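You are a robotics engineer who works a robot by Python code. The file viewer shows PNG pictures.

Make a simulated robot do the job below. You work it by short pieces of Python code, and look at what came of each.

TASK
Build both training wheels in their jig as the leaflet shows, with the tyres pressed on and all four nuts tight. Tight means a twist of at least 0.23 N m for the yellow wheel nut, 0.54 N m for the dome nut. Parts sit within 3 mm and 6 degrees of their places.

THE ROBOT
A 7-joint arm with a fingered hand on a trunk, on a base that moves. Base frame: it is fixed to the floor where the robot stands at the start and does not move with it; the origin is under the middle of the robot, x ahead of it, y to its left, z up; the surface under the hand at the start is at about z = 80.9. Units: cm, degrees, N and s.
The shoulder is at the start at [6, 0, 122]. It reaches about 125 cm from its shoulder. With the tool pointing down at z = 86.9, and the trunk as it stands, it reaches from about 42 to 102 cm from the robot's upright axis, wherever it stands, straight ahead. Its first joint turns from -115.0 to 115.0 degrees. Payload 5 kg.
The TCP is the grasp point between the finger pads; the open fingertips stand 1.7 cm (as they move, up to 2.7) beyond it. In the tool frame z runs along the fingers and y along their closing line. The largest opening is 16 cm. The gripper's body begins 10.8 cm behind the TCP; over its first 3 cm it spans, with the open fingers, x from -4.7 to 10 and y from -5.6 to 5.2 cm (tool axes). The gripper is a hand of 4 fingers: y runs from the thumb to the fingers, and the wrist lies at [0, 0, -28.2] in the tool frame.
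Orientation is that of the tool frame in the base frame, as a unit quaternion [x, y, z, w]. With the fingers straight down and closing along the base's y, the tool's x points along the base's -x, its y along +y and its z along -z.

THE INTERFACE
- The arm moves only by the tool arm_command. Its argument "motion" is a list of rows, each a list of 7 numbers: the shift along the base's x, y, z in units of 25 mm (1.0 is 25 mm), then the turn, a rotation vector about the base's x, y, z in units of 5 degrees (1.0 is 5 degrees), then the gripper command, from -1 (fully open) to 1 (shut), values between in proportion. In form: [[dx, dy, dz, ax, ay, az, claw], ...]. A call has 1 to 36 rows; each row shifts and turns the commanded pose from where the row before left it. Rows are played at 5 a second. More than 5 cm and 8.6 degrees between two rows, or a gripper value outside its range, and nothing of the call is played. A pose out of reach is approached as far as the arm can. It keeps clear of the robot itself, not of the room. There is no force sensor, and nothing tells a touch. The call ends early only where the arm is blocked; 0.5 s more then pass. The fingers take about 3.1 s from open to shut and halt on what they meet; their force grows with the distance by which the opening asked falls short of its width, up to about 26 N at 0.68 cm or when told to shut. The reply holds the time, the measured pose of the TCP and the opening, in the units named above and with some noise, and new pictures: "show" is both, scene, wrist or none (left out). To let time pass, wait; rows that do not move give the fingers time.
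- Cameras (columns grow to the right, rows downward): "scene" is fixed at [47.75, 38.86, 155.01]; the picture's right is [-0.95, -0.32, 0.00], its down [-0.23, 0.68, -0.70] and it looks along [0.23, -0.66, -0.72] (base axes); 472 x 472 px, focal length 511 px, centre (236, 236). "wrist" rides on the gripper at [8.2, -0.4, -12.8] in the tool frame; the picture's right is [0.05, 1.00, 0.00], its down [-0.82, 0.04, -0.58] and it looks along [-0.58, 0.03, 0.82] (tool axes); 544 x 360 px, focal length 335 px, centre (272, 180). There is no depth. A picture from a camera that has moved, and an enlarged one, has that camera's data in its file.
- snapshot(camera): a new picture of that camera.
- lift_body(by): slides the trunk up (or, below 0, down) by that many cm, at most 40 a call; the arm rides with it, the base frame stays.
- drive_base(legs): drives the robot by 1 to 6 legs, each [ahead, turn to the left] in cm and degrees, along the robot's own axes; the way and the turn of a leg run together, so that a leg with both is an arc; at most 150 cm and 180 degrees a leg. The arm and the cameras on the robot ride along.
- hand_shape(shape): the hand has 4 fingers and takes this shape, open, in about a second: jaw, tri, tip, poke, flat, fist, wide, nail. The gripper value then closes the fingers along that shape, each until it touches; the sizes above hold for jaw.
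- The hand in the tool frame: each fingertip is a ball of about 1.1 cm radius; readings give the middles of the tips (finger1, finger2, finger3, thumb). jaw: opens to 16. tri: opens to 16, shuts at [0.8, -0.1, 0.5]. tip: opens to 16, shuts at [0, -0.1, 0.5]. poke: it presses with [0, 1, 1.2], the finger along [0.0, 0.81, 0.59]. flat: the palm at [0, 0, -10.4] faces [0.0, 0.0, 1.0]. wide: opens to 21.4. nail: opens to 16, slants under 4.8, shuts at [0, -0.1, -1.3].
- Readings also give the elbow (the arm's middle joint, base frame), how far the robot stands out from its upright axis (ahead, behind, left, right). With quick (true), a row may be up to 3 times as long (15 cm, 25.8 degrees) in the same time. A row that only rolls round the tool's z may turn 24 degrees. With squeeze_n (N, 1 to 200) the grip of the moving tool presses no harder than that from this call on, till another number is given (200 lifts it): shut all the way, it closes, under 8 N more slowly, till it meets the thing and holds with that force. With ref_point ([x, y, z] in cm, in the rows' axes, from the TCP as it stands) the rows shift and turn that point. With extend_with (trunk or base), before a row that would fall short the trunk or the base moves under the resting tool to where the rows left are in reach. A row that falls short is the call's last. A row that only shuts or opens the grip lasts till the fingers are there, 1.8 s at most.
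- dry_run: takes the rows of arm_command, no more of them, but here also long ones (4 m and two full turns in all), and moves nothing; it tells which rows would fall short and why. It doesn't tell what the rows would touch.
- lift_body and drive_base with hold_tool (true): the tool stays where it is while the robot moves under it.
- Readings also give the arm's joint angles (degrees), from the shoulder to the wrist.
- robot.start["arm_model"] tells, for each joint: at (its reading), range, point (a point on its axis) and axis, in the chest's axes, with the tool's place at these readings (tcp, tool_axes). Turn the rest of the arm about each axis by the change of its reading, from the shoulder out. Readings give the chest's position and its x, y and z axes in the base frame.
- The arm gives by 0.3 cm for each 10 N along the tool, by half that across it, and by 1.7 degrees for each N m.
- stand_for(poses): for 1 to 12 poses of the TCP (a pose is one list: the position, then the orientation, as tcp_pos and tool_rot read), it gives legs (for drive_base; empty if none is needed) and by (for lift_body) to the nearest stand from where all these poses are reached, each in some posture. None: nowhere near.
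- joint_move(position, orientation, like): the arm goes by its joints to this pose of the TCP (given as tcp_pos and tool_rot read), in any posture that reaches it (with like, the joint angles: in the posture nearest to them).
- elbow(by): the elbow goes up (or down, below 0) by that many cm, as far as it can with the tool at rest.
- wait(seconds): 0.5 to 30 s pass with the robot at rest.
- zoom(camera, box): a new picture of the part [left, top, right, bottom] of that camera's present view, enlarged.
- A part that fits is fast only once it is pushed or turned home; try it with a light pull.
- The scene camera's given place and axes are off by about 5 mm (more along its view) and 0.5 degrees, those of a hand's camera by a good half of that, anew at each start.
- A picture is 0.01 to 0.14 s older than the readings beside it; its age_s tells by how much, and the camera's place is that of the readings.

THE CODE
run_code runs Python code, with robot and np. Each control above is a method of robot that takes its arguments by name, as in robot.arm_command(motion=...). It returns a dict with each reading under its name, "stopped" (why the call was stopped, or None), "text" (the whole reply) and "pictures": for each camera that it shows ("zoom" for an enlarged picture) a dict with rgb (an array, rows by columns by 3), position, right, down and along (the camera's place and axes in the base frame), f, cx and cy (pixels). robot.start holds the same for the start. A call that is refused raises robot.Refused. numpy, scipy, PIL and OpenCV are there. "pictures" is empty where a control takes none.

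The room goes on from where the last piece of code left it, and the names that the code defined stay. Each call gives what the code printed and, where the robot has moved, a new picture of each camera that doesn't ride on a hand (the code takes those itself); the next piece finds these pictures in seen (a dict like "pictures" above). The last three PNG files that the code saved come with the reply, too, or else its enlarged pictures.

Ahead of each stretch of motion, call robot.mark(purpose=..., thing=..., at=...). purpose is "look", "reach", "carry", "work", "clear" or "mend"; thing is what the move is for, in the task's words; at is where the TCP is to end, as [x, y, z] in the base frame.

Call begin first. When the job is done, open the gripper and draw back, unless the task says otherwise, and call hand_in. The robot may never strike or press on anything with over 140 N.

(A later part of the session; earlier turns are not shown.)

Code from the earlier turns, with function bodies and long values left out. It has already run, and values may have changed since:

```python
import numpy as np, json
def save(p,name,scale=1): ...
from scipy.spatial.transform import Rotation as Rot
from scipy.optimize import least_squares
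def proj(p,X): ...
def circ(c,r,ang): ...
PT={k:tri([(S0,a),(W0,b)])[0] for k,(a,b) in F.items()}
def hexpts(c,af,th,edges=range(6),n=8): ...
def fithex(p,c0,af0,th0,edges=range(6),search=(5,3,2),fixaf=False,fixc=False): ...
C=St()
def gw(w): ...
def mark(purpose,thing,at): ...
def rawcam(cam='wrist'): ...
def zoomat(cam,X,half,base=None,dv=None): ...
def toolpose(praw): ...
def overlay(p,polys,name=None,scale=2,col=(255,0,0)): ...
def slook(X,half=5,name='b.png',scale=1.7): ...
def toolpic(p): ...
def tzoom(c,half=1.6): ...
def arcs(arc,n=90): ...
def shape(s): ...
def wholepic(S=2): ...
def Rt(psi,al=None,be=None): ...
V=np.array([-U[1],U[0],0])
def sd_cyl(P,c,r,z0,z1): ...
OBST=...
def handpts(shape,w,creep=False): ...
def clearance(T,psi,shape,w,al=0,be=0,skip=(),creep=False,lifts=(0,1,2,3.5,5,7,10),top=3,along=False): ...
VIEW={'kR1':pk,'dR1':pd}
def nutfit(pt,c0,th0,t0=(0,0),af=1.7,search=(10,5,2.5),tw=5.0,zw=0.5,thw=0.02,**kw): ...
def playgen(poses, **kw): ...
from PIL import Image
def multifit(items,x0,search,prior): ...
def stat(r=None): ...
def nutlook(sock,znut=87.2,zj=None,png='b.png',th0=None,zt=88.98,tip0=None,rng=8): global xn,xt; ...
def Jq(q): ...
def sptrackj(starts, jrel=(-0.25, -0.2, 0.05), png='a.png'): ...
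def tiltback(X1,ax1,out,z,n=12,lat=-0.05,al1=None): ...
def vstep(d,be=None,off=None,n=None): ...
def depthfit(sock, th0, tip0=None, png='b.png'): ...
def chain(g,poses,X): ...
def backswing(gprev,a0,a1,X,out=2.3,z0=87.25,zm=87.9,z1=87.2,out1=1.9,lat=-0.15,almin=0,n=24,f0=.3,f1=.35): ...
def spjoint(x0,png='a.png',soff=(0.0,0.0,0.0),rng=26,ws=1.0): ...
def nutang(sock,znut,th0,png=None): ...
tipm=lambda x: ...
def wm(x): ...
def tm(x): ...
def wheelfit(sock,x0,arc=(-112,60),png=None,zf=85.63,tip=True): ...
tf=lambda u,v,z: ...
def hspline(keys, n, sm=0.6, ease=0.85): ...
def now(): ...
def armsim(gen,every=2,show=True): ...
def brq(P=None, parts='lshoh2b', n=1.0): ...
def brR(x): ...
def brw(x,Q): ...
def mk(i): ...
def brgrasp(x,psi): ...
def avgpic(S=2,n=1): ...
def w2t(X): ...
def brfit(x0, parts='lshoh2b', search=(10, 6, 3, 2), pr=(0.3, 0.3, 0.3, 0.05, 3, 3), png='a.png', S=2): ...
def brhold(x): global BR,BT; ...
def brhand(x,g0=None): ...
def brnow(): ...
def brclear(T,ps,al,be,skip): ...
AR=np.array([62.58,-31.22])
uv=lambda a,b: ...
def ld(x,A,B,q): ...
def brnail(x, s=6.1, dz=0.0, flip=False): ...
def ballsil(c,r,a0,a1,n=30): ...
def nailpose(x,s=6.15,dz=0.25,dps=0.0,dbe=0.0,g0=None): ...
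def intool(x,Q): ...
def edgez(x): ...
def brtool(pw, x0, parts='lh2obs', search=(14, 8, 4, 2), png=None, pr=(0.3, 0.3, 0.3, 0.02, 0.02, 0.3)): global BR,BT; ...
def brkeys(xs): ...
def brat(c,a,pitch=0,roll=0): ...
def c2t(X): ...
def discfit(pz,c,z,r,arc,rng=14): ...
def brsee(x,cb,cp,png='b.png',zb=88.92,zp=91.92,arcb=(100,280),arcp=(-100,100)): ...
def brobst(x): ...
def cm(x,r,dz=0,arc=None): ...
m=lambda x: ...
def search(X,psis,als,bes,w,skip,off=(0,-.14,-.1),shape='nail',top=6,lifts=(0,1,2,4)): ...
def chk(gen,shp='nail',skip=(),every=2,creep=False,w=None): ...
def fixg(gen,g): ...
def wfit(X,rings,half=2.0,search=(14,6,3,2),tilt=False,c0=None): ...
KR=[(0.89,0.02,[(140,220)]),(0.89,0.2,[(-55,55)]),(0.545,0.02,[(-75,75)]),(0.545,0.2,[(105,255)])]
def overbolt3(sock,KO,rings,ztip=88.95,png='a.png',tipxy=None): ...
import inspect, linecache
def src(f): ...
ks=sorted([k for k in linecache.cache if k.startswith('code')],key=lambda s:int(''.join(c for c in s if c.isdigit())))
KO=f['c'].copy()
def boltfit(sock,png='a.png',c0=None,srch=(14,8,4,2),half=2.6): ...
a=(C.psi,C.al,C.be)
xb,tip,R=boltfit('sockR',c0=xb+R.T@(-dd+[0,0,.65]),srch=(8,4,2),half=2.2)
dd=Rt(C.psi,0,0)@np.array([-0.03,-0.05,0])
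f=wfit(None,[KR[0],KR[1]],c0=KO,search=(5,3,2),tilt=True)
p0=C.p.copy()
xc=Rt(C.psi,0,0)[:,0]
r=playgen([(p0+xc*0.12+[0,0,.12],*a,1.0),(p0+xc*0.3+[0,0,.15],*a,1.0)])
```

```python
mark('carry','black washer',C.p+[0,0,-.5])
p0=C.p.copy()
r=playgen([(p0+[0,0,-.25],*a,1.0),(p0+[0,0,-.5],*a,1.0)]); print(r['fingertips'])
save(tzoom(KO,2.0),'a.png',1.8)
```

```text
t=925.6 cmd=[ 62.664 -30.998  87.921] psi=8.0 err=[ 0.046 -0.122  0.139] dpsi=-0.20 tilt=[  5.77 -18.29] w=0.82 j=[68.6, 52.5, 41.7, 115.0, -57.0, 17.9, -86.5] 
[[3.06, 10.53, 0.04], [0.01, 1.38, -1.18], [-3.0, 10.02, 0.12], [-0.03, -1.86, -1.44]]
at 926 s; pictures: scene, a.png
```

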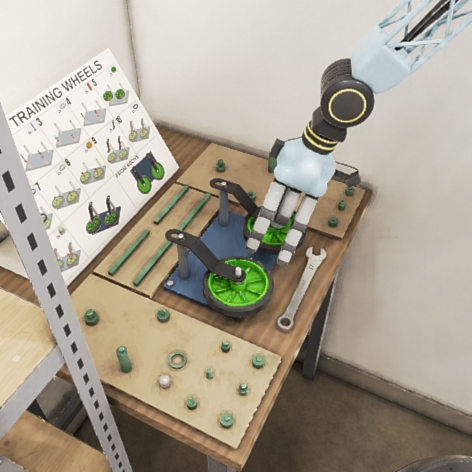

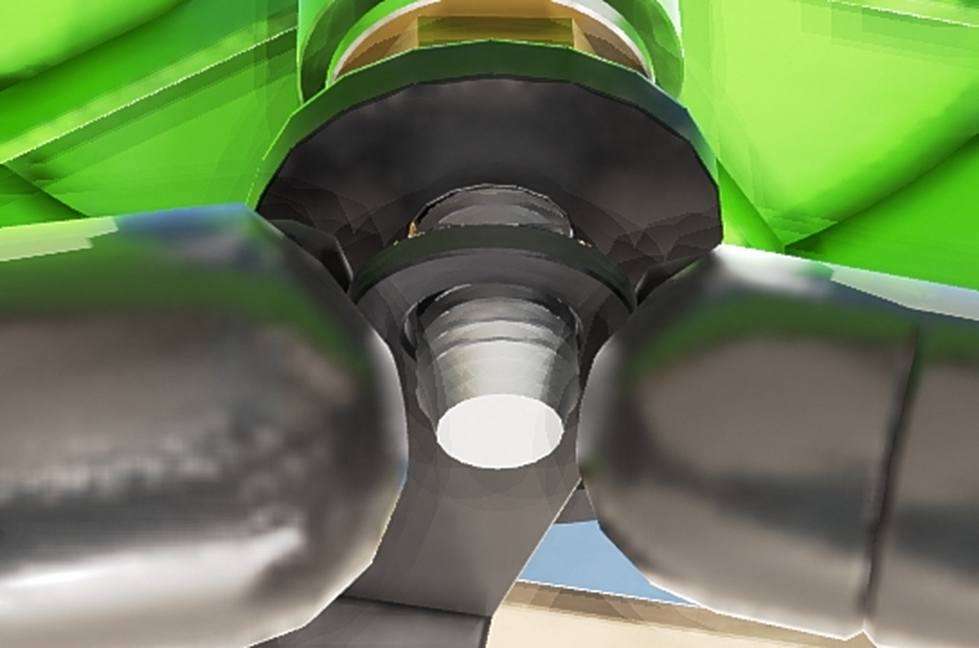

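```python
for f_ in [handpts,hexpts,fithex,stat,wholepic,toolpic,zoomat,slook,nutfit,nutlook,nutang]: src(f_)
print(list(OBST.keys()))
pw,Cp,(tp_,R_)=VIEW['right3']; print({k:(v.shape if hasattr(v,'shape') else v) for k,v in pw.items()}); print(pw['position'],tp_)
uv=proj(pw,np.array([[61.1,-52.3,81.7]])); print(uv); Image.fromarray(pw['rgb']).save('a.png')
pw2=VIEW['left2'][0]; Image.fromarray(pw2['rgb']).save('b.png')
```

```text
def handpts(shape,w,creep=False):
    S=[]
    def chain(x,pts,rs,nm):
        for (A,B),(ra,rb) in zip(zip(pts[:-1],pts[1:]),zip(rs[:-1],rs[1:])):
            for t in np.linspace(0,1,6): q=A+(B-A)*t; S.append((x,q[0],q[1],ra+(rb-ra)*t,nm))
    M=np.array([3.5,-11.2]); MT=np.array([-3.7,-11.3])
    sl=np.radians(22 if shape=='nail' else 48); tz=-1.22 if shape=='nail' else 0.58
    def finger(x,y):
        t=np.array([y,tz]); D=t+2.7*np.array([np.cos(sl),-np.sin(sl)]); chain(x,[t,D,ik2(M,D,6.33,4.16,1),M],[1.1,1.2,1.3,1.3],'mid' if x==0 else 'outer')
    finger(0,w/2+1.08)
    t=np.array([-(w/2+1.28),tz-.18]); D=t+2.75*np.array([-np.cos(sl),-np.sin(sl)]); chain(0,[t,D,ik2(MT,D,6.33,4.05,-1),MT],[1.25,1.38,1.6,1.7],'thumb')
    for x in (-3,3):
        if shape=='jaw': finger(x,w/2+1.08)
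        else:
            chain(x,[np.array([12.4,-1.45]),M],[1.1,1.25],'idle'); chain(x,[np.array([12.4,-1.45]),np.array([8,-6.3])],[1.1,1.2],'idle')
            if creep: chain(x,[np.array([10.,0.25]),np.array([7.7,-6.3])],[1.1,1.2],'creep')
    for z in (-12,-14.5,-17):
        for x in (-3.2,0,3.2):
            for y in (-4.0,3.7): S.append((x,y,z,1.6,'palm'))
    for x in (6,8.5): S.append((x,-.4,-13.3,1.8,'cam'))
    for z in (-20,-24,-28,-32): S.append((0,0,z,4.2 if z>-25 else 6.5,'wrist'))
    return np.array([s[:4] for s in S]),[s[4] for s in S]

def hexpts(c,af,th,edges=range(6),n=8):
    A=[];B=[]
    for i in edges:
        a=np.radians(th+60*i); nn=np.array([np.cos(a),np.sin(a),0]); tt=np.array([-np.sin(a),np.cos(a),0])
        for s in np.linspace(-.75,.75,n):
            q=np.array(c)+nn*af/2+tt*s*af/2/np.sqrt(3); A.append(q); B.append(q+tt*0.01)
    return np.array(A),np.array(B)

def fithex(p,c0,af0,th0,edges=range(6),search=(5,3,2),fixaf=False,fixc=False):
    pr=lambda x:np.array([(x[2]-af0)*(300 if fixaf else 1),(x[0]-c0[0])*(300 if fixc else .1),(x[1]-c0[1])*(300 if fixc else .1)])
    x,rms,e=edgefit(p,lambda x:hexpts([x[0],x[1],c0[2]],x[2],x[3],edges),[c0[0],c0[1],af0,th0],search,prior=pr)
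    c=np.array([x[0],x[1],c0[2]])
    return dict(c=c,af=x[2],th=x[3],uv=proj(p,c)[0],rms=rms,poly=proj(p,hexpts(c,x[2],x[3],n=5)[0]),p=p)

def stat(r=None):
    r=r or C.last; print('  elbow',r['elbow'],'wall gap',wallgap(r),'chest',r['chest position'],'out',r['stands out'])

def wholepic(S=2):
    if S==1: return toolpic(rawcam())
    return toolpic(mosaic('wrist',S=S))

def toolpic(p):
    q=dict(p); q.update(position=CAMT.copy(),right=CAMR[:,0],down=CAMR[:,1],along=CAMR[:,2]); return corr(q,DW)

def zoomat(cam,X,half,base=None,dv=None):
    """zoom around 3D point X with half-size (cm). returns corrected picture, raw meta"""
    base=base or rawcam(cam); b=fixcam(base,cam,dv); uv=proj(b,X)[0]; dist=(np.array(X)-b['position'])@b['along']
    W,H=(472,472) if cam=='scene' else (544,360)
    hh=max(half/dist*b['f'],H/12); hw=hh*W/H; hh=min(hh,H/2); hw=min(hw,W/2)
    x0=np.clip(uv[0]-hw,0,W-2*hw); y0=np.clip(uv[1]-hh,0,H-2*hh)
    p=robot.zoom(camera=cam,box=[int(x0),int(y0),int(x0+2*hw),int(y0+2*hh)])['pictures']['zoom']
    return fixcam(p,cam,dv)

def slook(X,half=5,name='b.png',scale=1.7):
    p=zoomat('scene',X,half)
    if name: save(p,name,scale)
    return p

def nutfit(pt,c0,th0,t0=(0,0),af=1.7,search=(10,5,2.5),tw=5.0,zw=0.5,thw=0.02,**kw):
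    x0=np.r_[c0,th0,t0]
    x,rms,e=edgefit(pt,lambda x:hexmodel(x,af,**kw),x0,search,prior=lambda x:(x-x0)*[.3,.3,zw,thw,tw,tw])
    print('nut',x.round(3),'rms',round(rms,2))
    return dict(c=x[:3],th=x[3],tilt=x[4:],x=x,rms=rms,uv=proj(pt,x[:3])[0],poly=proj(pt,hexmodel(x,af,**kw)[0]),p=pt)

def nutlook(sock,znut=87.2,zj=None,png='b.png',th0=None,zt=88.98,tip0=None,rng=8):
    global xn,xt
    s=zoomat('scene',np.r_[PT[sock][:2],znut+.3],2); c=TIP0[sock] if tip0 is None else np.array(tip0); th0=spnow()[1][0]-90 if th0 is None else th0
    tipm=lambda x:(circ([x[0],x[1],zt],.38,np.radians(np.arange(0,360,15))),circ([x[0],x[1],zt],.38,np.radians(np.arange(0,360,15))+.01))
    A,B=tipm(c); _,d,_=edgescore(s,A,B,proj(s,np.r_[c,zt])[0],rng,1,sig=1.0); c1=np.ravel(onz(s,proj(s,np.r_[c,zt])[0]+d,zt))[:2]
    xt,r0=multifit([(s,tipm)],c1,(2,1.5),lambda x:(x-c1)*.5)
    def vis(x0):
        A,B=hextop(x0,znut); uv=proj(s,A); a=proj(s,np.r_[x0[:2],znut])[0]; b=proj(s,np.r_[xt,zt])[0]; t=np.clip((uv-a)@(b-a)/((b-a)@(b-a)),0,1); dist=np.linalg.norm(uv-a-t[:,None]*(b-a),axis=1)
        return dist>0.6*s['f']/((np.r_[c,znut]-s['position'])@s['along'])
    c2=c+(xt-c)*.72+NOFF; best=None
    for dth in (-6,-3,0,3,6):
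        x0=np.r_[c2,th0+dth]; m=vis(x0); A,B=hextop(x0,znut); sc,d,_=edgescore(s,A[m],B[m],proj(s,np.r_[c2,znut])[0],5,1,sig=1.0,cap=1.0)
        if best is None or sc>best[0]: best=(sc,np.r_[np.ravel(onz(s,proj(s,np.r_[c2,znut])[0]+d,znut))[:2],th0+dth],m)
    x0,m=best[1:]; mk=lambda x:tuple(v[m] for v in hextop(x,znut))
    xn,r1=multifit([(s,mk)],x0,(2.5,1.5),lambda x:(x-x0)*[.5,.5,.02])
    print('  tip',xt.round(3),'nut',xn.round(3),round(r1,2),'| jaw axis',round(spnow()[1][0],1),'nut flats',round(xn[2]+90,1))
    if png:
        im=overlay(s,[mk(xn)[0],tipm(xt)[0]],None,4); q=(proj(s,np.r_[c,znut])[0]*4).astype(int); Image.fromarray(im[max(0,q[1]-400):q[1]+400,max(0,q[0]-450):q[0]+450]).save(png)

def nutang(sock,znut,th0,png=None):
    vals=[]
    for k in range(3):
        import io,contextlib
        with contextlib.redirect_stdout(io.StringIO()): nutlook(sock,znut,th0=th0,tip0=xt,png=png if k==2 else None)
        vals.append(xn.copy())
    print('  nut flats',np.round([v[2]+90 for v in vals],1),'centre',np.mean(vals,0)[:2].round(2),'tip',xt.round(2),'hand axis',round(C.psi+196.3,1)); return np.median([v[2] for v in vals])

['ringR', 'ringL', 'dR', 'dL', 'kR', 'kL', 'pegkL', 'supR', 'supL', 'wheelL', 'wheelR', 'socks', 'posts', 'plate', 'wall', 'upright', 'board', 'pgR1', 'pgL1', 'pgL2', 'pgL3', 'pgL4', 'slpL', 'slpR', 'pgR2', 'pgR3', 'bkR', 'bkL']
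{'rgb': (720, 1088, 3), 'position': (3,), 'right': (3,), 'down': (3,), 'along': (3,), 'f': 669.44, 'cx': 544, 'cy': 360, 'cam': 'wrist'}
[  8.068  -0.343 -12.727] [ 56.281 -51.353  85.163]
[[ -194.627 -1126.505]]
at 926 s; pictures: a.png, b.png
```

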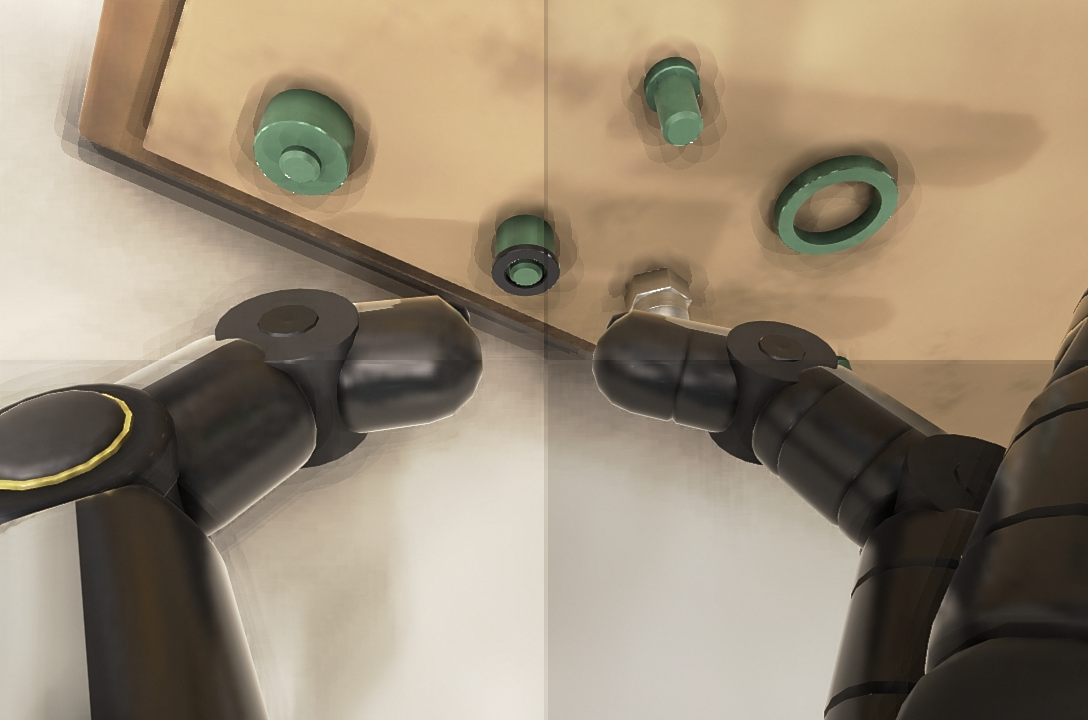

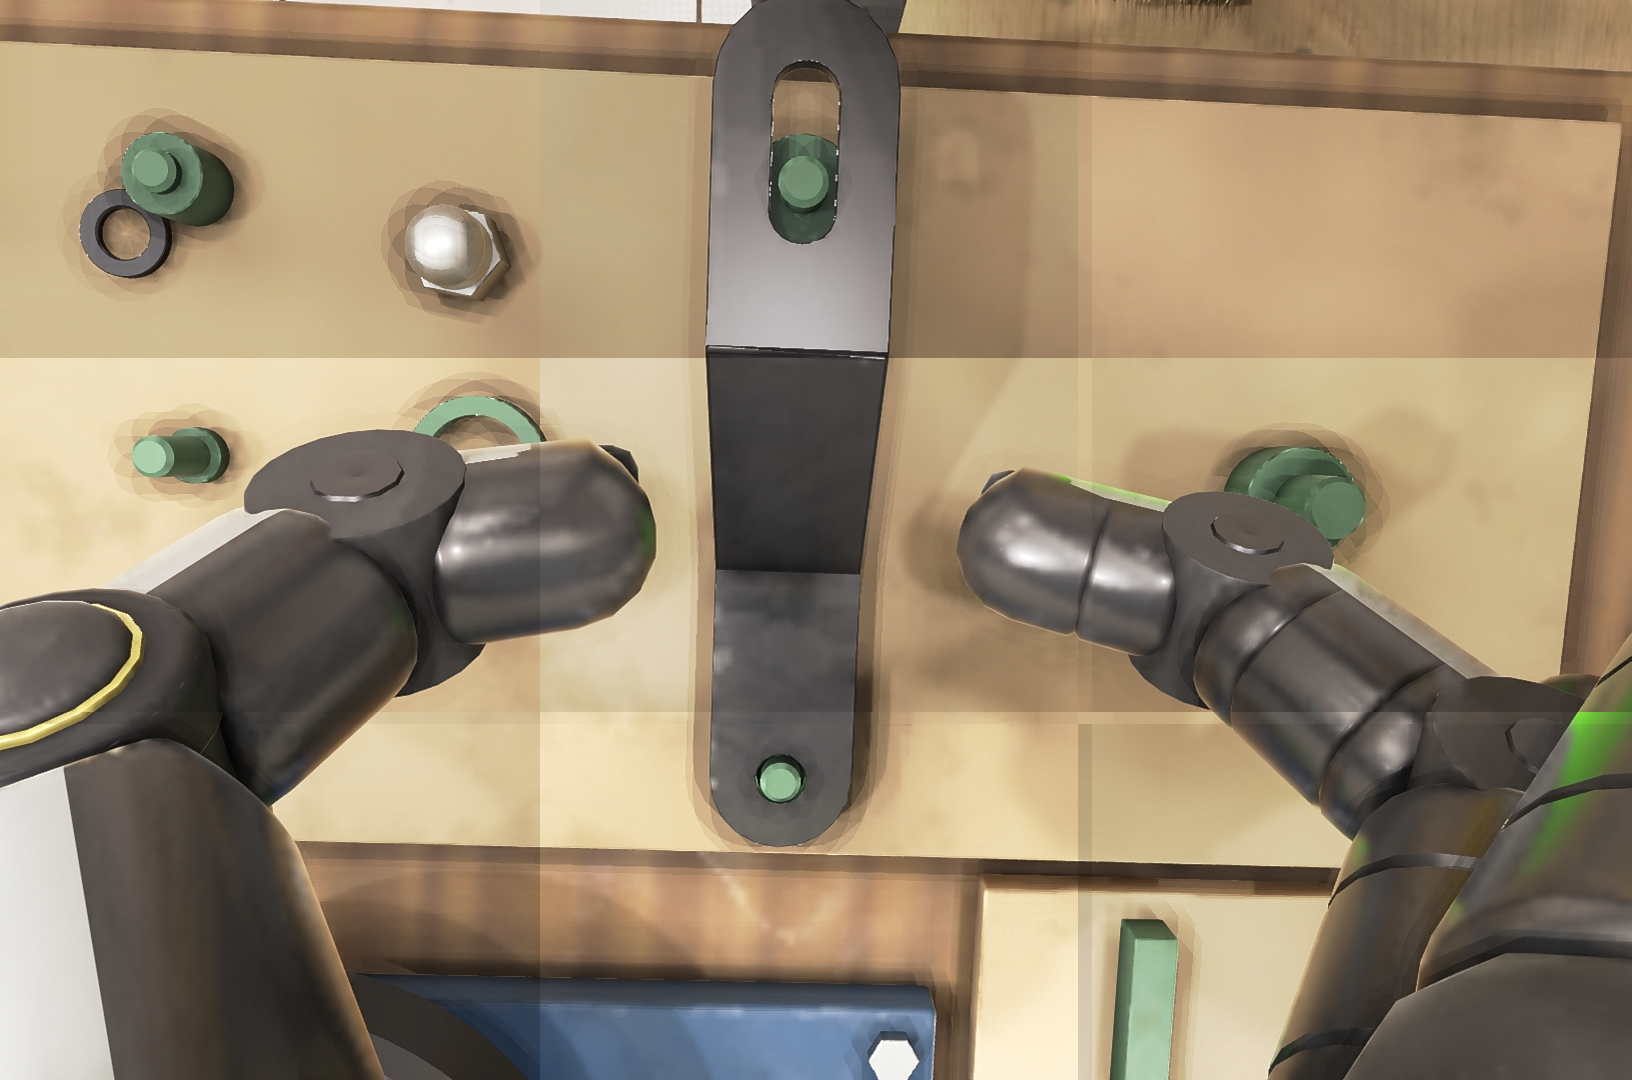

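```python
def domemodel(x,cam,rd=0.76,hc=1.15,hh=0.8,af=1.7,Rb=np.eye(3),parts=('dome','top','bot')):
    # x: base centre (3), th ; Rb: columns = nut axes in the picture's frame ; cam: camera position in that frame
    c=np.array(x[:3]); A=[];B=[]; cl=Rb.T@(cam-c); az=np.degrees(np.arctan2(cl[1],cl[0]))
    near=[i for i in range(6) if np.cos(np.radians(x[3]+60*i-az))>0.2]
    if 'top' in parts: a_,b_=hexpts([0,0,hh],af,x[3],near); A.append(a_);B.append(b_)
    if 'bot' in parts: a_,b_=hexpts([0,0,0],af,x[3],near); A.append(a_);B.append(b_)
    if 'dome' in parts:
        v=cl-[0,0,hc]; v/=np.linalg.norm(v); e1=np.cross(v,[0,0,1.]); e1/=np.linalg.norm(e1); e2=np.cross(e1,v); e2*=np.sign(e2[2]); an=np.radians(np.linspace(0,180,24))
        f_=lambda an:np.array([0,0,hc])+rd*(np.cos(an)[:,None]*e1+np.sin(an)[:,None]*e2); A.append(f_(an));B.append(f_(an+.01))
    return np.vstack(A)@Rb.T+c,np.vstack(B)@Rb.T+c
def cropsave(p,polys,c,half,scale):
    im=overlay(p,polys,None,scale); q=(proj(p,np.array(c))[0]*scale).astype(int); h=int(half*scale); return im[max(0,q[1]-h):q[1]+h,max(0,q[0]-h):q[0]+h]
ims=[]
for key,X0,th0,parts in (('left2',[70.3,4.55,80.9],-10+90,('dome','top','bot')),('right3',[61.1,-52.3,80.9],20,('top','bot'))):
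    pw,Cp,(tp_,R_)=VIEW[key]; best=None
    uv0=np.array([470,258]) if key=='left2' else np.array([657,288])
    # ray -> mat plane
    d_=pw['along']+pw['right']*(uv0[0]-pw['cx'])/pw['f']+pw['down']*(uv0[1]-pw['cy'])/pw['f']; o_=tp_+R_@pw['position']; dw=R_@d_; W=o_+dw*(80.95-o_[2])/dw[2]; print(key,W,tp_-Cp)
    for th in range(0,60,10):
        x0=np.r_[R_.T@(W-tp_),th]; m=lambda x:domemodel(x,pw['position'],Rb=R_.T,parts=parts)
        nn=len(m(x0)[0])
        try:
            x,rms=multifit([(pw,m)],x0,(8,4,2),lambda x:np.r_[(x[:3]-x0[:3])*1,(R_@(x[:3]-x0[:3]))[2]*10,(x[3]-x0[3])*.05])
        except Exception as e: continue
        print(th,(tp_+R_@x[:3]).round(2),round(x[3],1),round(rms,2))
        if best is None or rms<best[0]: best=(rms,x)
    x=best[1]; ims.append(cropsave(pw,[domemodel(x,pw['position'],Rb=R_.T)[0]],x[:3],80,5))
Image.fromarray(np.hstack(ims)).save('a.png')
```

```text
left2 [70.381  4.539 80.95 ] [0.065 0.06  0.194]
10 [70.4   4.51 81.38] 13.0 0.4
right3 [ 61.246 -52.735  80.95 ] [ 0.065 -0.183  0.142]
0 [ 61.22 -52.78  80.91] 16.2 0.27
10 [ 61.22 -52.78  80.92] 16.6 0.29
20 [ 61.23 -52.79  80.91] 17.4 0.32
30 [ 61.23 -52.79  80.91] 17.6 0.29
at 926 s; pictures: a.png
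```

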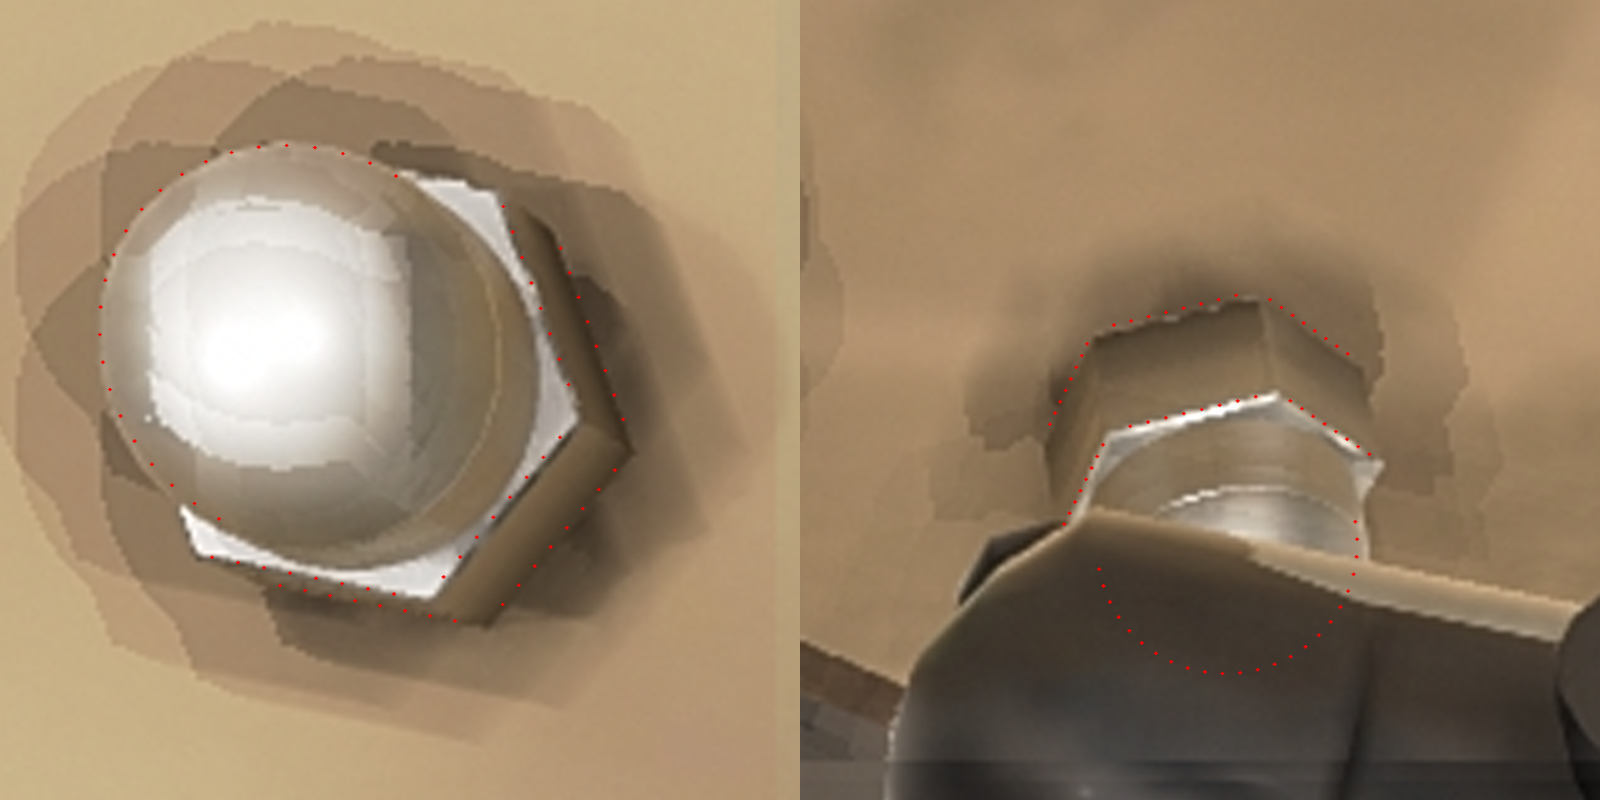

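```python
DR=np.array([61.2,-52.68]); DL=np.array([70.35,4.5])
def sdmat(T,ps,al,be,shp,w):
    H,nm=handpts(shp,w); P=H[:,:3]@Rt(ps,al,be).T+T; return round(float((P[:,2]-H[:,3]).min()-80.9),2)
for shp in ('jaw','tip'):
  for ps in (-73,-83,-98,-113,-133):
    for al,be in ((0,0),(0,4),(0,7),(0,10),(0,-4),(0,-7),(0,-10)):
        T=np.r_[DR,82.2]-Rt(ps,al,be)@np.array([0,-.1,.5]); c=clearance(T,ps,shp,2.6,al,be,skip=('dR','kR'),lifts=(0,1,3),top=3,along=True)
        if c[0][0]>-.3: print(shp,ps,al,be,c,sdmat(T,ps,al,be,shp,2.6))
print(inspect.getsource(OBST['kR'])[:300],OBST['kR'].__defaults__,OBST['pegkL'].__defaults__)
```

```text
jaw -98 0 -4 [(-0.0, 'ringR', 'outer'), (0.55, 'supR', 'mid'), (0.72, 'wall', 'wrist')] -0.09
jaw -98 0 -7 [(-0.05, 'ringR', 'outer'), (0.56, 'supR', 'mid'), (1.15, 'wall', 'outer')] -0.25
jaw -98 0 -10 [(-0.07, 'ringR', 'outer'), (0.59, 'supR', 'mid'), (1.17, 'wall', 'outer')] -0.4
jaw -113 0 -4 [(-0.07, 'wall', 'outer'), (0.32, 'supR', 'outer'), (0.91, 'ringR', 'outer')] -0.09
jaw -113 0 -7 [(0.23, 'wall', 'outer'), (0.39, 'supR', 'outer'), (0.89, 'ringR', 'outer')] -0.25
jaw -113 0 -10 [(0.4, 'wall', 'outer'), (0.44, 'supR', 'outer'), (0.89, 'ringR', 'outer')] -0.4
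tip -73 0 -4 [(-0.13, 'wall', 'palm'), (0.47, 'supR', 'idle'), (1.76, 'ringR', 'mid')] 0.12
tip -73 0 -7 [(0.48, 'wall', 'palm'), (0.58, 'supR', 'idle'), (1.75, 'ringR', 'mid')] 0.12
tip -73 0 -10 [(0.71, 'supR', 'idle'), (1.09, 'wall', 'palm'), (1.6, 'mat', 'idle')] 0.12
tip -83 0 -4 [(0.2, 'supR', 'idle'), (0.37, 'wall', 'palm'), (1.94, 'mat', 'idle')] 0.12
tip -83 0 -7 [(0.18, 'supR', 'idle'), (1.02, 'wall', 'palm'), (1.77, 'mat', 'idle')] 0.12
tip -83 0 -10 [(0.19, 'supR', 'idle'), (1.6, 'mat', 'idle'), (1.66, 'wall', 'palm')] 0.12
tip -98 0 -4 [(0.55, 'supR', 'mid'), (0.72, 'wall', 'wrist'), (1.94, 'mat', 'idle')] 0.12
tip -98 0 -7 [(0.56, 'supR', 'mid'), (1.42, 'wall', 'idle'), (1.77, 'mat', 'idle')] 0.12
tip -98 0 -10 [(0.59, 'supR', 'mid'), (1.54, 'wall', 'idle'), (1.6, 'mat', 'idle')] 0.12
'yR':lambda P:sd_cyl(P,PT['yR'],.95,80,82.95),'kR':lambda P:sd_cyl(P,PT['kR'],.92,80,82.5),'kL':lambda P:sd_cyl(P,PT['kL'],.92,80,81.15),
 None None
at 926 s; pictures: none, as the robot has not moved
```

```python
for ps in (-68,-73,-78,-133):
    for al,be in ((0,-10),(0,-13),(-3,-11)):
        T=np.r_[DR,82.2]-Rt(ps,al,be)@np.array([0,-.1,.5]); print(ps,al,be,clearance(T,ps,'tip',2.6,al,be,skip=('dR','kR'),lifts=(0,1,3),top=4,along=True,creep=True))
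print(clearance(np.r_[DR,82.2]-Rt(-73,0,-11)@np.array([0,-.1,.5]),-73,'tip',2.6,0,-11,skip=('dR',),lifts=(0,1,3),top=4,along=True,creep=True))
for shp in ('jaw','tip'):
    print(shp,[(ps,clearance(np.r_[AR,88.65+.5],ps,shp,2.0,0,0,skip=('wheelR',),lifts=(0,),top=1)[0]) for ps in range(20,-340,-20)])
k=[k for k in ks if 'turn(' in ''.join(linecache.cache[k][2]) and 'rewind(' in ''.join(linecache.cache[k][2])]
print(k)
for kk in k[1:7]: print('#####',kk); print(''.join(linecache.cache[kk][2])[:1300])
```

```text
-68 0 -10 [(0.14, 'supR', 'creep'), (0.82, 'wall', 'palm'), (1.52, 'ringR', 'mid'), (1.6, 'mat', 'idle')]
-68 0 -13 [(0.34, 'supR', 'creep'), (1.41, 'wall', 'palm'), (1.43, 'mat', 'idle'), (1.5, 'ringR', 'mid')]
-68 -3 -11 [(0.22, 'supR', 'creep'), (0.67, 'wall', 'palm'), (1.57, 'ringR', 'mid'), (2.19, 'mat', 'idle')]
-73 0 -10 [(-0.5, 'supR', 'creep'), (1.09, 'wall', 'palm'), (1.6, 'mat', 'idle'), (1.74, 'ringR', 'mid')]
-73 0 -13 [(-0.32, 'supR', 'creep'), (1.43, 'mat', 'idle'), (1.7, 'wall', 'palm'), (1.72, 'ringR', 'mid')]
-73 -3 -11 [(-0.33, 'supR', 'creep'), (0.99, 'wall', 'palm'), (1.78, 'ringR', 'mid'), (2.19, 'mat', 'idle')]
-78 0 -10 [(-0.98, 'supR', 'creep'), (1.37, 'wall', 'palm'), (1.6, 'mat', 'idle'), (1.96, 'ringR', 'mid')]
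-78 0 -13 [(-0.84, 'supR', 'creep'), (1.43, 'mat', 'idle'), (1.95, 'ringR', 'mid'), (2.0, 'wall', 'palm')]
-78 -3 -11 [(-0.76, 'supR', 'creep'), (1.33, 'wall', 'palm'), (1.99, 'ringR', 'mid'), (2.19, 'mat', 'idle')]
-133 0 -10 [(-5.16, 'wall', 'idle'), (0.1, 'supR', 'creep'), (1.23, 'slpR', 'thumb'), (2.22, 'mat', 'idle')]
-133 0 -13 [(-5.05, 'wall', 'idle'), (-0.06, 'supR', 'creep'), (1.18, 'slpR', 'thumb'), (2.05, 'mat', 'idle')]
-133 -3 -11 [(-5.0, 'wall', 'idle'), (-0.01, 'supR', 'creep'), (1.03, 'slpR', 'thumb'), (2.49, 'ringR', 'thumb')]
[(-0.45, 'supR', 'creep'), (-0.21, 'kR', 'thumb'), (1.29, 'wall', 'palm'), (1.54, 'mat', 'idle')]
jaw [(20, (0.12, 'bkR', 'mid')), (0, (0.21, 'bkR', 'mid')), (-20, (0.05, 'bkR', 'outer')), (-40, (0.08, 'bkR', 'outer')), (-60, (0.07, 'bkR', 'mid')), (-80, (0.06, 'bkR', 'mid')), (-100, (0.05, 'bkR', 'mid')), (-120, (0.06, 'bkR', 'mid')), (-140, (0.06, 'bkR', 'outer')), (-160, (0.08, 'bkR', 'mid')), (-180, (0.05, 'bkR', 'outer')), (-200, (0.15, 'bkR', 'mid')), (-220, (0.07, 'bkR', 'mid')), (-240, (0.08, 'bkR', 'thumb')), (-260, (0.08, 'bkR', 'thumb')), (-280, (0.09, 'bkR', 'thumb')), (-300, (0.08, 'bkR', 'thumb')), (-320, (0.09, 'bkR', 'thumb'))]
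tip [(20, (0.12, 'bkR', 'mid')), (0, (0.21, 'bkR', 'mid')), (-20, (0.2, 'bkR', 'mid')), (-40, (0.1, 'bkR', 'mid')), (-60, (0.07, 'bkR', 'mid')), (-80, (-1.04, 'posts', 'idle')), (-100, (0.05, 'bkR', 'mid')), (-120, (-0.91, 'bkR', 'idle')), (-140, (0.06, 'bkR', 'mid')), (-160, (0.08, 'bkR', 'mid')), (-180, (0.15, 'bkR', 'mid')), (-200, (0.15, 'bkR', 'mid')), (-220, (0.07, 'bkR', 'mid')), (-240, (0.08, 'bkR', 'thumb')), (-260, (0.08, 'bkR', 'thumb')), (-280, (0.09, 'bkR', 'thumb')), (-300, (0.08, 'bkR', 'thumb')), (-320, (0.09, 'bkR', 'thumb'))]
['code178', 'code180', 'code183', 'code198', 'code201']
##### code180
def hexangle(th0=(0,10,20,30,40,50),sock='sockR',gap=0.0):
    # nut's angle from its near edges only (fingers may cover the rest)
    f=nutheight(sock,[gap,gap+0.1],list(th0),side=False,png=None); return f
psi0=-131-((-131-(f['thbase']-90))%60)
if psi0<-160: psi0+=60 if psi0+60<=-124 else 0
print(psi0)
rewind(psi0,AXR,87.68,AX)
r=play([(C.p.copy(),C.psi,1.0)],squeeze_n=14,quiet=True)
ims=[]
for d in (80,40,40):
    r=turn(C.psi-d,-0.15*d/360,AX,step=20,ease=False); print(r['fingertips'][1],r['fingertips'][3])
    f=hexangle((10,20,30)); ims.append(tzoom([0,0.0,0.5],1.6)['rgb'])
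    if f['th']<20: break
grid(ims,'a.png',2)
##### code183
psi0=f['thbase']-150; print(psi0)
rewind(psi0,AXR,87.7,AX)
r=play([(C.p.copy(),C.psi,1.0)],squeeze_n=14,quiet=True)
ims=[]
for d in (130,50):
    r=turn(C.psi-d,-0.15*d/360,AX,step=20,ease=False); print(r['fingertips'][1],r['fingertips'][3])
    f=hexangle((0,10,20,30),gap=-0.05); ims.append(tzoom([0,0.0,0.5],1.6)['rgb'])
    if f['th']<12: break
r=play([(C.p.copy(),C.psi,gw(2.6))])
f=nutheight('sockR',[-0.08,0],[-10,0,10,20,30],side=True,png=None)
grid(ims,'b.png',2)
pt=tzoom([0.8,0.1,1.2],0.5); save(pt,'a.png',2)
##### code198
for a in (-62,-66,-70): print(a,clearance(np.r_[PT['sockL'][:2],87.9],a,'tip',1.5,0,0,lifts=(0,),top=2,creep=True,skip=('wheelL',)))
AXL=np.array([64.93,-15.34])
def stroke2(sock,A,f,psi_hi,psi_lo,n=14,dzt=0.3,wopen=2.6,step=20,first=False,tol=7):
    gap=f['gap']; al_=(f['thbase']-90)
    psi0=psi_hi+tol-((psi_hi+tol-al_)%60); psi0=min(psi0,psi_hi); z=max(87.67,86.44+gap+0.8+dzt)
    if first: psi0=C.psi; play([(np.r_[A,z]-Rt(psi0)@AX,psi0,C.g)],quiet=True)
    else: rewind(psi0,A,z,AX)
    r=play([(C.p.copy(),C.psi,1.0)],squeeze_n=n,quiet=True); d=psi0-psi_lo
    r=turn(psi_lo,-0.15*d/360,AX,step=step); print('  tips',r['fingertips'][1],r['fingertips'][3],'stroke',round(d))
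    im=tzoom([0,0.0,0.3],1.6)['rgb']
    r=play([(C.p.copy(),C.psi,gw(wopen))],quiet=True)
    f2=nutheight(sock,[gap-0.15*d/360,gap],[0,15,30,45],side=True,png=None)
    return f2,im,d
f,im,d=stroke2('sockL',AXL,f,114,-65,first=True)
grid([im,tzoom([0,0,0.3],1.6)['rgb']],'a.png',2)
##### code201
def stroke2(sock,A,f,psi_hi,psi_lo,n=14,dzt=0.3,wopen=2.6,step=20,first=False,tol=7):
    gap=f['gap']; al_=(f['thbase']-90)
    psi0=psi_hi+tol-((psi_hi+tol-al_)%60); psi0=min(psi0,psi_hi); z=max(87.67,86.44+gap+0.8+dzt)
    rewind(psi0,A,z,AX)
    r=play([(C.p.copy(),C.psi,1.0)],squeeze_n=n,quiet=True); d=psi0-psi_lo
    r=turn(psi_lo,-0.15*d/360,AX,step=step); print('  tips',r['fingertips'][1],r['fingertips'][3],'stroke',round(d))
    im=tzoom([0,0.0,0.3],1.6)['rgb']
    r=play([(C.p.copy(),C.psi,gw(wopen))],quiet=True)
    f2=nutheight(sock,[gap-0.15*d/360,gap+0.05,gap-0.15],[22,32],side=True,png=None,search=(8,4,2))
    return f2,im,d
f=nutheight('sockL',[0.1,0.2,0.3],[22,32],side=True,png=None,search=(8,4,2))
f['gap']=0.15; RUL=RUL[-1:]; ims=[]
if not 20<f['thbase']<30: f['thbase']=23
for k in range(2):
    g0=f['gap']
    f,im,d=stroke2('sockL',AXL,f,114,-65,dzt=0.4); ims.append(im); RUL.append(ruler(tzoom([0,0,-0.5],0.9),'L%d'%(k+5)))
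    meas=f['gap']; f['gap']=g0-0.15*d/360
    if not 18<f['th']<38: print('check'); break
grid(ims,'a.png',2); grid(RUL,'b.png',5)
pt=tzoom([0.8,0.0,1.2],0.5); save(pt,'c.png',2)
at 926 s; pictures: none, as the robot has not moved
```

```python
PT['kR']=np.array([56.68,-52.42,82.15])
OBST['kR']=lambda P:np.minimum(sd_cyl(P,PT['kR'],.88,80,82.17),sd_cyl(P,PT['kR'],.38,80,82.5))
for ps in (-62,-66,-70):
    al,be=0,-13; T=np.r_[DR,82.2]-Rt(ps,al,be)@np.array([0,-.1,.5]); print(ps,clearance(T,ps,'tip',2.5,al,be,skip=('dR',),lifts=(0,1,3),top=4,along=True,creep=True))
ps,al,be=-66,0,-13; Rm=Rt(ps,al,be); Td=np.r_[DR,82.2]-Rm@np.array([0,-.1,.5]); ax=Rm[:,2]
g=gw(2.2); p0=C.p.copy(); a=(C.psi,C.al,C.be)
up1=fixg(hspline([(p0,*a,g),(p0+[0,0,2],*a,g),(p0+[-1,-1,6.0],-2,-2,-17,g)],6),g); chk(up1,creep=True,every=2)
print(clearance(up1[-1][0],-2,'tip',16,-2,-17,lifts=(0,),top=3))
g2=gw(2.8); keys=[(*up1[-1][:4],-1),(np.array([60.3,-43,94.]),-40,0,-14,gw(5)),(Td-ax*8+.4*V,ps,al,be,g2),(Td-ax*3.2+.2*V,ps,al,be,g2)]
gen=hspline(keys,18,sm=1.5)
for (T,ps_,al_,be_,g_) in gen[::2]: print(T.round(1),round(ps_),round(8*(1-g_),1),clearance(T,ps_,'tip',8*(1-g_),al_,be_,lifts=(0,),top=2))
```

```text
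-62 [(0.16, 'supR', 'idle'), (0.36, 'kR', 'thumb'), (1.08, 'wall', 'palm'), (1.27, 'ringR', 'mid')]
-66 [(0.19, 'kR', 'thumb'), (0.47, 'supR', 'idle'), (1.3, 'wall', 'palm'), (1.43, 'mat', 'idle')]
-70 [(0.05, 'kR', 'thumb'), (0.07, 'supR', 'creep'), (1.43, 'mat', 'idle'), (1.52, 'wall', 'palm')]
  max step 1.4 cm 3.5 deg | min gap 15.0 min elbow z 150 end j [ 68.  45.  42. 117. -52.  21. -79.] min|j6| 19
[ 62.7 -31.   89.6] 8 -3 -19 [ 70.  51.  44. 115. -56.  20. -87.] 15.0 [(0.9, 'wheelR', 'thumb'), (2.21, 'bkR', 'thumb')]
[ 62.1 -31.6  92.3] 2 -2 -18 [ 69.  47.  43. 116. -53.  20. -82.] 17.3 [(3.54, 'wheelR', 'mid'), (5.04, 'bkR', 'thumb')]
[ 61.7 -32.   93.9] -2 -2 -17 [ 68.  45.  42. 117. -52.  21. -79.] 18.7 [(5.05, 'wheelR', 'mid'), (6.62, 'wheelL', 'creep')]
[(6.96, 'wheelL', 'mid'), (7.05, 'wheelR', 'mid'), (7.79, 'bkL', 'mid')]
[ 61.6 -32.4  93.9] -3 15.6 [(6.91, 'wheelR', 'mid'), (7.07, 'wheelL', 'mid')]
[ 61.4 -34.1  93.9] -9 13.9 [(5.05, 'wheelR', 'mid'), (6.04, 'bkR', 'mid')]
[ 61.1 -36.9  94. ] -19 11.1 [(3.33, 'wheelR', 'mid'), (5.01, 'bkR', 'mid')]
[ 60.6 -40.3  94. ] -31 7.7 [(4.28, 'bkR', 'idle'), (4.75, 'wheelR', 'mid')]
[ 60.4 -43.9  93.5] -43 4.9 [(3.87, 'bkR', 'idle'), (4.16, 'posts', 'idle')]
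[ 60.5 -47.3  92. ] -55 3.7 [(3.26, 'bkR', 'idle'), (4.89, 'posts', 'idle')]
[ 60.6 -50.1  90.2] -64 3.0 [(3.55, 'wall', 'palm'), (6.08, 'dR', 'thumb')]
[ 60.8 -51.1  87.9] -66 2.8 [(2.61, 'wall', 'palm'), (3.74, 'dR', 'mid')]
[ 60.9 -51.6  86.2] -66 2.8 [(2.15, 'dR', 'mid'), (2.19, 'wall', 'palm')]
at 926 s; pictures: none, as the robot has not moved
```

```python
mark('clear','black washer',up1[-1][0]); r=playgen([(p0,*a,g)]+up1)
pz=tzoom(c2t([62.68,-31.3,87.7])[0],2.2); save(pz,'b.png',1.5)
mark('reach','dome nut',Td); shape('tip'); armsim(gen); r=playgen(gen); stat(); print(r['fingertips'])
def domefit(c0,th0,parts=('dome','top','bot'),srch=(12,6,3,2),half=2.2,png='a.png',zpr=3,Rb=None,tilt=False):
    base=rawcam(); tp,R=toolpose(base); c0=np.array(c0,float); pz=tzoom(c0+R.T@[0,0,.8],half); Rb0=R.T if Rb is None else Rb
    RB=lambda x:(Rot.from_rotvec(np.radians([x[4],x[5],0])).as_matrix()@Rb0 if tilt else Rb0)
    x0=np.r_[c0,th0,0,0]; cl=Rb0.T@(pz['position']-c0); az=np.degrees(np.arctan2(cl[1],cl[0])); near=[i for i in range(6) if np.cos(np.radians(th0+60*i-az))>0.3]
    m=lambda x:dome2(x,pz['position'],RB(x),near,parts)
    x,rms=multifit([(pz,m)],x0,srch,lambda x:np.r_[(x[:3]-x0[:3])*.5,(R@(x[:3]-x0[:3]))[2]*zpr,(x[3]-x0[3])*.03,x[4:]*(.03 if tilt else 1)])
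    print('  dome base (tool)',x[:3].round(2),'pred',c0.round(2),'base',(tp+R@x[:3]).round(2),'th',round(x[3],1),'tilt',x[4:].round(1),'rms',round(rms,2))
    if png: overlay(pz,[m(x)[0]],png,2)
    return dict(c=x[:3],th=x[3],x=x,R=R,tp=tp,p=pz,Rb=RB(x))
def dome2(x,cam,Rb,near,parts,rd=0.8,hc=1.38,hh=0.8,af=1.7):
    c=np.array(x[:3]); A=[];B=[]; cl=Rb.T@(cam-c); az=np.arctan2(cl[1],cl[0])
    if 'top' in parts: a_,b_=hexpts([0,0,hh],af,x[3],near); A.append(a_);B.append(b_)
    if 'bot' in parts: a_,b_=hexpts([0,0,0],af,x[3],near); A.append(a_);B.append(b_)
    if 'seam' in parts: an=az+np.radians(np.linspace(-60,60,12)); A.append(circ([0,0,hc],rd,an)); B.append(circ([0,0,hc],rd,an+.01))
    if 'dome' in parts:
        v=cl-[0,0,hc]; v/=np.linalg.norm(v); e1=np.cross(v,[0,0,1.]); e1/=np.linalg.norm(e1); e2=np.cross(e1,v); e2*=np.sign(e2[2]); an=np.radians(np.linspace(15,165,20))
        f_=lambda an:np.array([0,0,hc])+rd*(np.cos(an)[:,None]*e1+np.sin(an)[:,None]*e2); A.append(f_(an));B.append(f_(an+.01))
    return np.vstack(A)@Rb.T+c,np.vstack(B)@Rb.T+c
fd=domefit(c2t([61.22,-52.78,80.91])[0],17,srch=(20,10,5,2))
```

```text
t=928.2 cmd=[ 61.664 -31.998  93.921] psi=-2.0 err=[-0.074 -0.222  0.169] dpsi=-0.20 tilt=[  1.37 -17.24] w=2.22 j=[68.4, 44.3, 41.9, 117.2, -51.6, 20.4, -78.7] 
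  max step 1.9 cm 6.4 deg | min gap 19.0 min elbow z 149 end j [ 52.  52.  14.  97. -40.  25. -32.] min|j6| 20
t=933.2 cmd=[ 60.981 -51.681  85.805] psi=-66.0 err=[-0.081 -0.069  0.175] dpsi=0.16 tilt=[-11.96  -5.27] w=2.85 j=[51.3, 52.0, 13.7, 96.9, -40.3, 24.6, -32.0] 
  elbow [33.14, -31.93, 149.96] wall gap 21.8 chest [-0.01, 0.06, 122.14] out [75.1, 31.0, 35.0, 55.7]
[[3.04, 12.2, -1.17], [-0.01, 2.36, 0.71], [-3.02, 12.57, -1.49], [-0.04, -2.81, 0.41]]
  dome base (tool) [ 0.01 -0.13  5.49] pred [ 0.03 -0.23  5.02] base [ 61.36 -53.03  80.54] th -32.3 tilt [0. 0.] rms 0.56
at 933 s; pictures: scene, b.png, a.png
```

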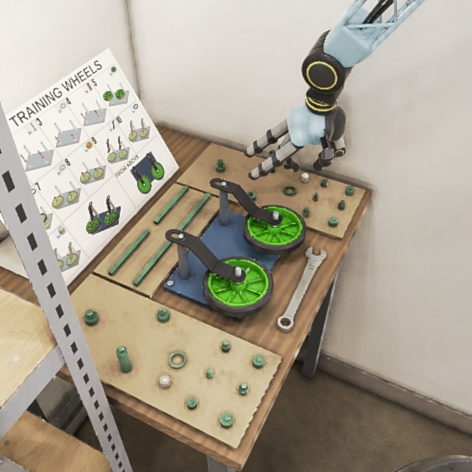

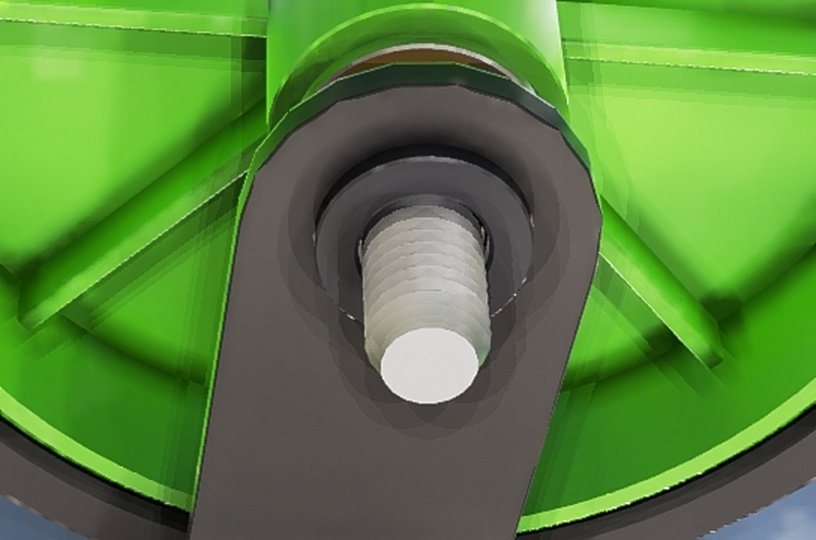

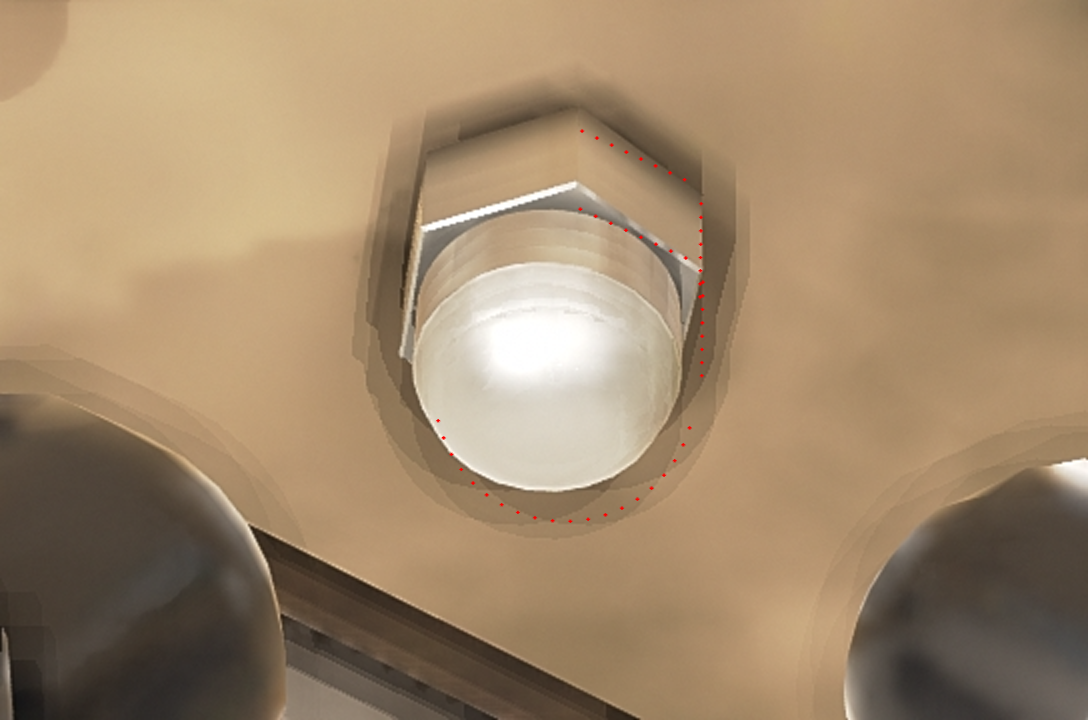

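```python
pz=fd['p']; R=fd['R']; tp=fd['tp']
def corner(th,i,z,af=1.7): a_=np.radians(th+30+60*i); return np.array([np.cos(a_)*af/np.sqrt(3),np.sin(a_)*af/np.sqrt(3),z])
obs=np.array([(702,270),(576,182),(424,231),(400,355),(703,193),(580,107),(427,152)])/2
def res(x):
    P=np.array([corner(x[3],i,x[4]) for i in (0,1,2,3)]+[corner(x[3],i,0) for i in (0,1,2)])@R+x[:3]; return (proj(pz,P)-obs).ravel()
o=least_squares(res,np.r_[c2t([61.22,-52.78,80.91])[0],17,.8]); x=o.x; print(x.round(2),np.abs(o.fun).max(),tp+R@x[:3])
for hc in (1.3,1.35,1.4):
    A,B=dome2(x,pz['position'],R.T,[1,2],('seam',),hc=hc); print(hc,proj(pz,A)[:,1].min()*2)
for rd in (.76,.78,.8):
    q=proj(pz,circ([0,0,1.35],rd,arcs(None))@R+x[:3])*2; print(rd,q[:,0].min(),q[:,0].max())
an=np.radians(np.arange(0,360,4))
for hz in (.4,.5,.6,.7,.8):
    P=np.vstack([circ([0,0,1.35+hz*np.sin(t)],.79*np.cos(t),an) for t in np.linspace(0,1.5,12)])@R+x[:3]; print(hz,proj(pz,P)[:,1].max()*2)
```

```text
[ 0.3  -0.24  5.05 16.82  0.76] 1.2387252865136702 [ 61.104 -52.73   80.906]
1.3 261.9273532121143
1.35 267.27796450294966
1.4 272.64887612509165
0.76 420.64433192417107 675.5636264792626
0.78 417.28454374100636 678.9198019280929
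0.8 413.9245107639964 682.2761208127293
0.4 485.38425751120303
0.5 490.22761933637094
0.6 495.9355335962936
0.7 502.5964682578194
0.8 509.62462870101376
at 933 s; pictures: none, as the robot has not moved
```

```python
def dome2(x,cam,Rb,near,parts,rd=0.8,hc=1.3,hh=0.78,af=1.7,hz=.5):
    c=np.array(x[:3]); A=[];B=[]; cl=Rb.T@(cam-c); az=np.arctan2(cl[1],cl[0])
    if 'top' in parts: a_,b_=hexpts([0,0,hh],af,x[3],near); A.append(a_);B.append(b_)
    if 'bot' in parts: a_,b_=hexpts([0,0,0],af,x[3],near); A.append(a_);B.append(b_)
    if 'seam' in parts: an=az+np.radians(np.linspace(-50,50,12)); A.append(circ([0,0,hc],rd,an)); B.append(circ([0,0,hc],rd,an+.01))
    if 'dome' in parts:
        S=np.array([rd,rd,hz]); v=(cl-[0,0,hc])/S; v/=np.linalg.norm(v); e1=np.cross(v,[0,0,1.]); e1/=np.linalg.norm(e1); e2=np.cross(e1,v); e2*=np.sign(e2[2]); an=np.radians(np.linspace(35,145,16))
        f_=lambda an:np.array([0,0,hc])+S*(np.cos(an)[:,None]*e1+np.sin(an)[:,None]*e2); A.append(f_(an));B.append(f_(an+.01))
    return np.vstack(A)@Rb.T+c,np.vstack(B)@Rb.T+c
Wd=C.p+Rt(C.psi)@x[:3]; print(Wd)
ps,al,be=-66,-2,-13; Rm=Rt(ps,al,be); Td=Wd+[0,0,1.27]-Rm@np.array([0,-.13,.5]); print(Td,clearance(Td+[0,0,.15],ps,'tip',2.5,al,be,skip=('dR',),lifts=(0,1),top=4,along=True,creep=True))
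g=gw(2.5); gen=fixg(hspline([now(),(Td-ax*1.3,ps,al,be,g),(Td,ps,al,be,g)],6),g); r=playgen(gen); print(r['fingertips'])
fd=domefit(Rm.T@(Wd-Td),16.8,parts=('dome','top','bot','seam'),srch=(12,6,3,2))
tips=np.array(r['fingertips']); print('ball heights over nut base',[round(float((fd['R']@(tips[i]-fd['c']))[2]),2) for i in (1,3)],'axis at ball height',(fd['c']+fd['R'].T@[0,0,1.25]).round(2))
```

```text
[ 61.107 -52.547  80.814]
[ 61.164 -52.398  82.575] [(0.03, 'kR', 'thumb'), (0.75, 'supR', 'creep'), (1.18, 'wall', 'palm'), (1.35, 'ringR', 'mid')]
t=934.9 cmd=[ 61.164 -52.398  82.575] psi=-66.0 err=[-0.034 -0.132  0.405] dpsi=-0.16 tilt=[-11.45  -6.94] w=2.66 j=[51.7, 54.9, 13.1, 95.7, -40.6, 21.5, -32.1] 
[[3.01, 12.48, -1.59], [-0.03, 2.29, 0.64], [-3.02, 12.57, -1.49], [-0.04, -2.57, 0.4]]
  dome base (tool) [ 0.44 -0.19  1.78] pred [ 0.29 -0.17  1.74] base [ 61.08 -52.49  81.26] th 17.0 tilt [0. 0.] rms 0.26
ball heights over nut base [1.29, 1.38] axis at ball height [ 0.15 -0.16  0.56]
at 935 s; pictures: scene, a.png
```

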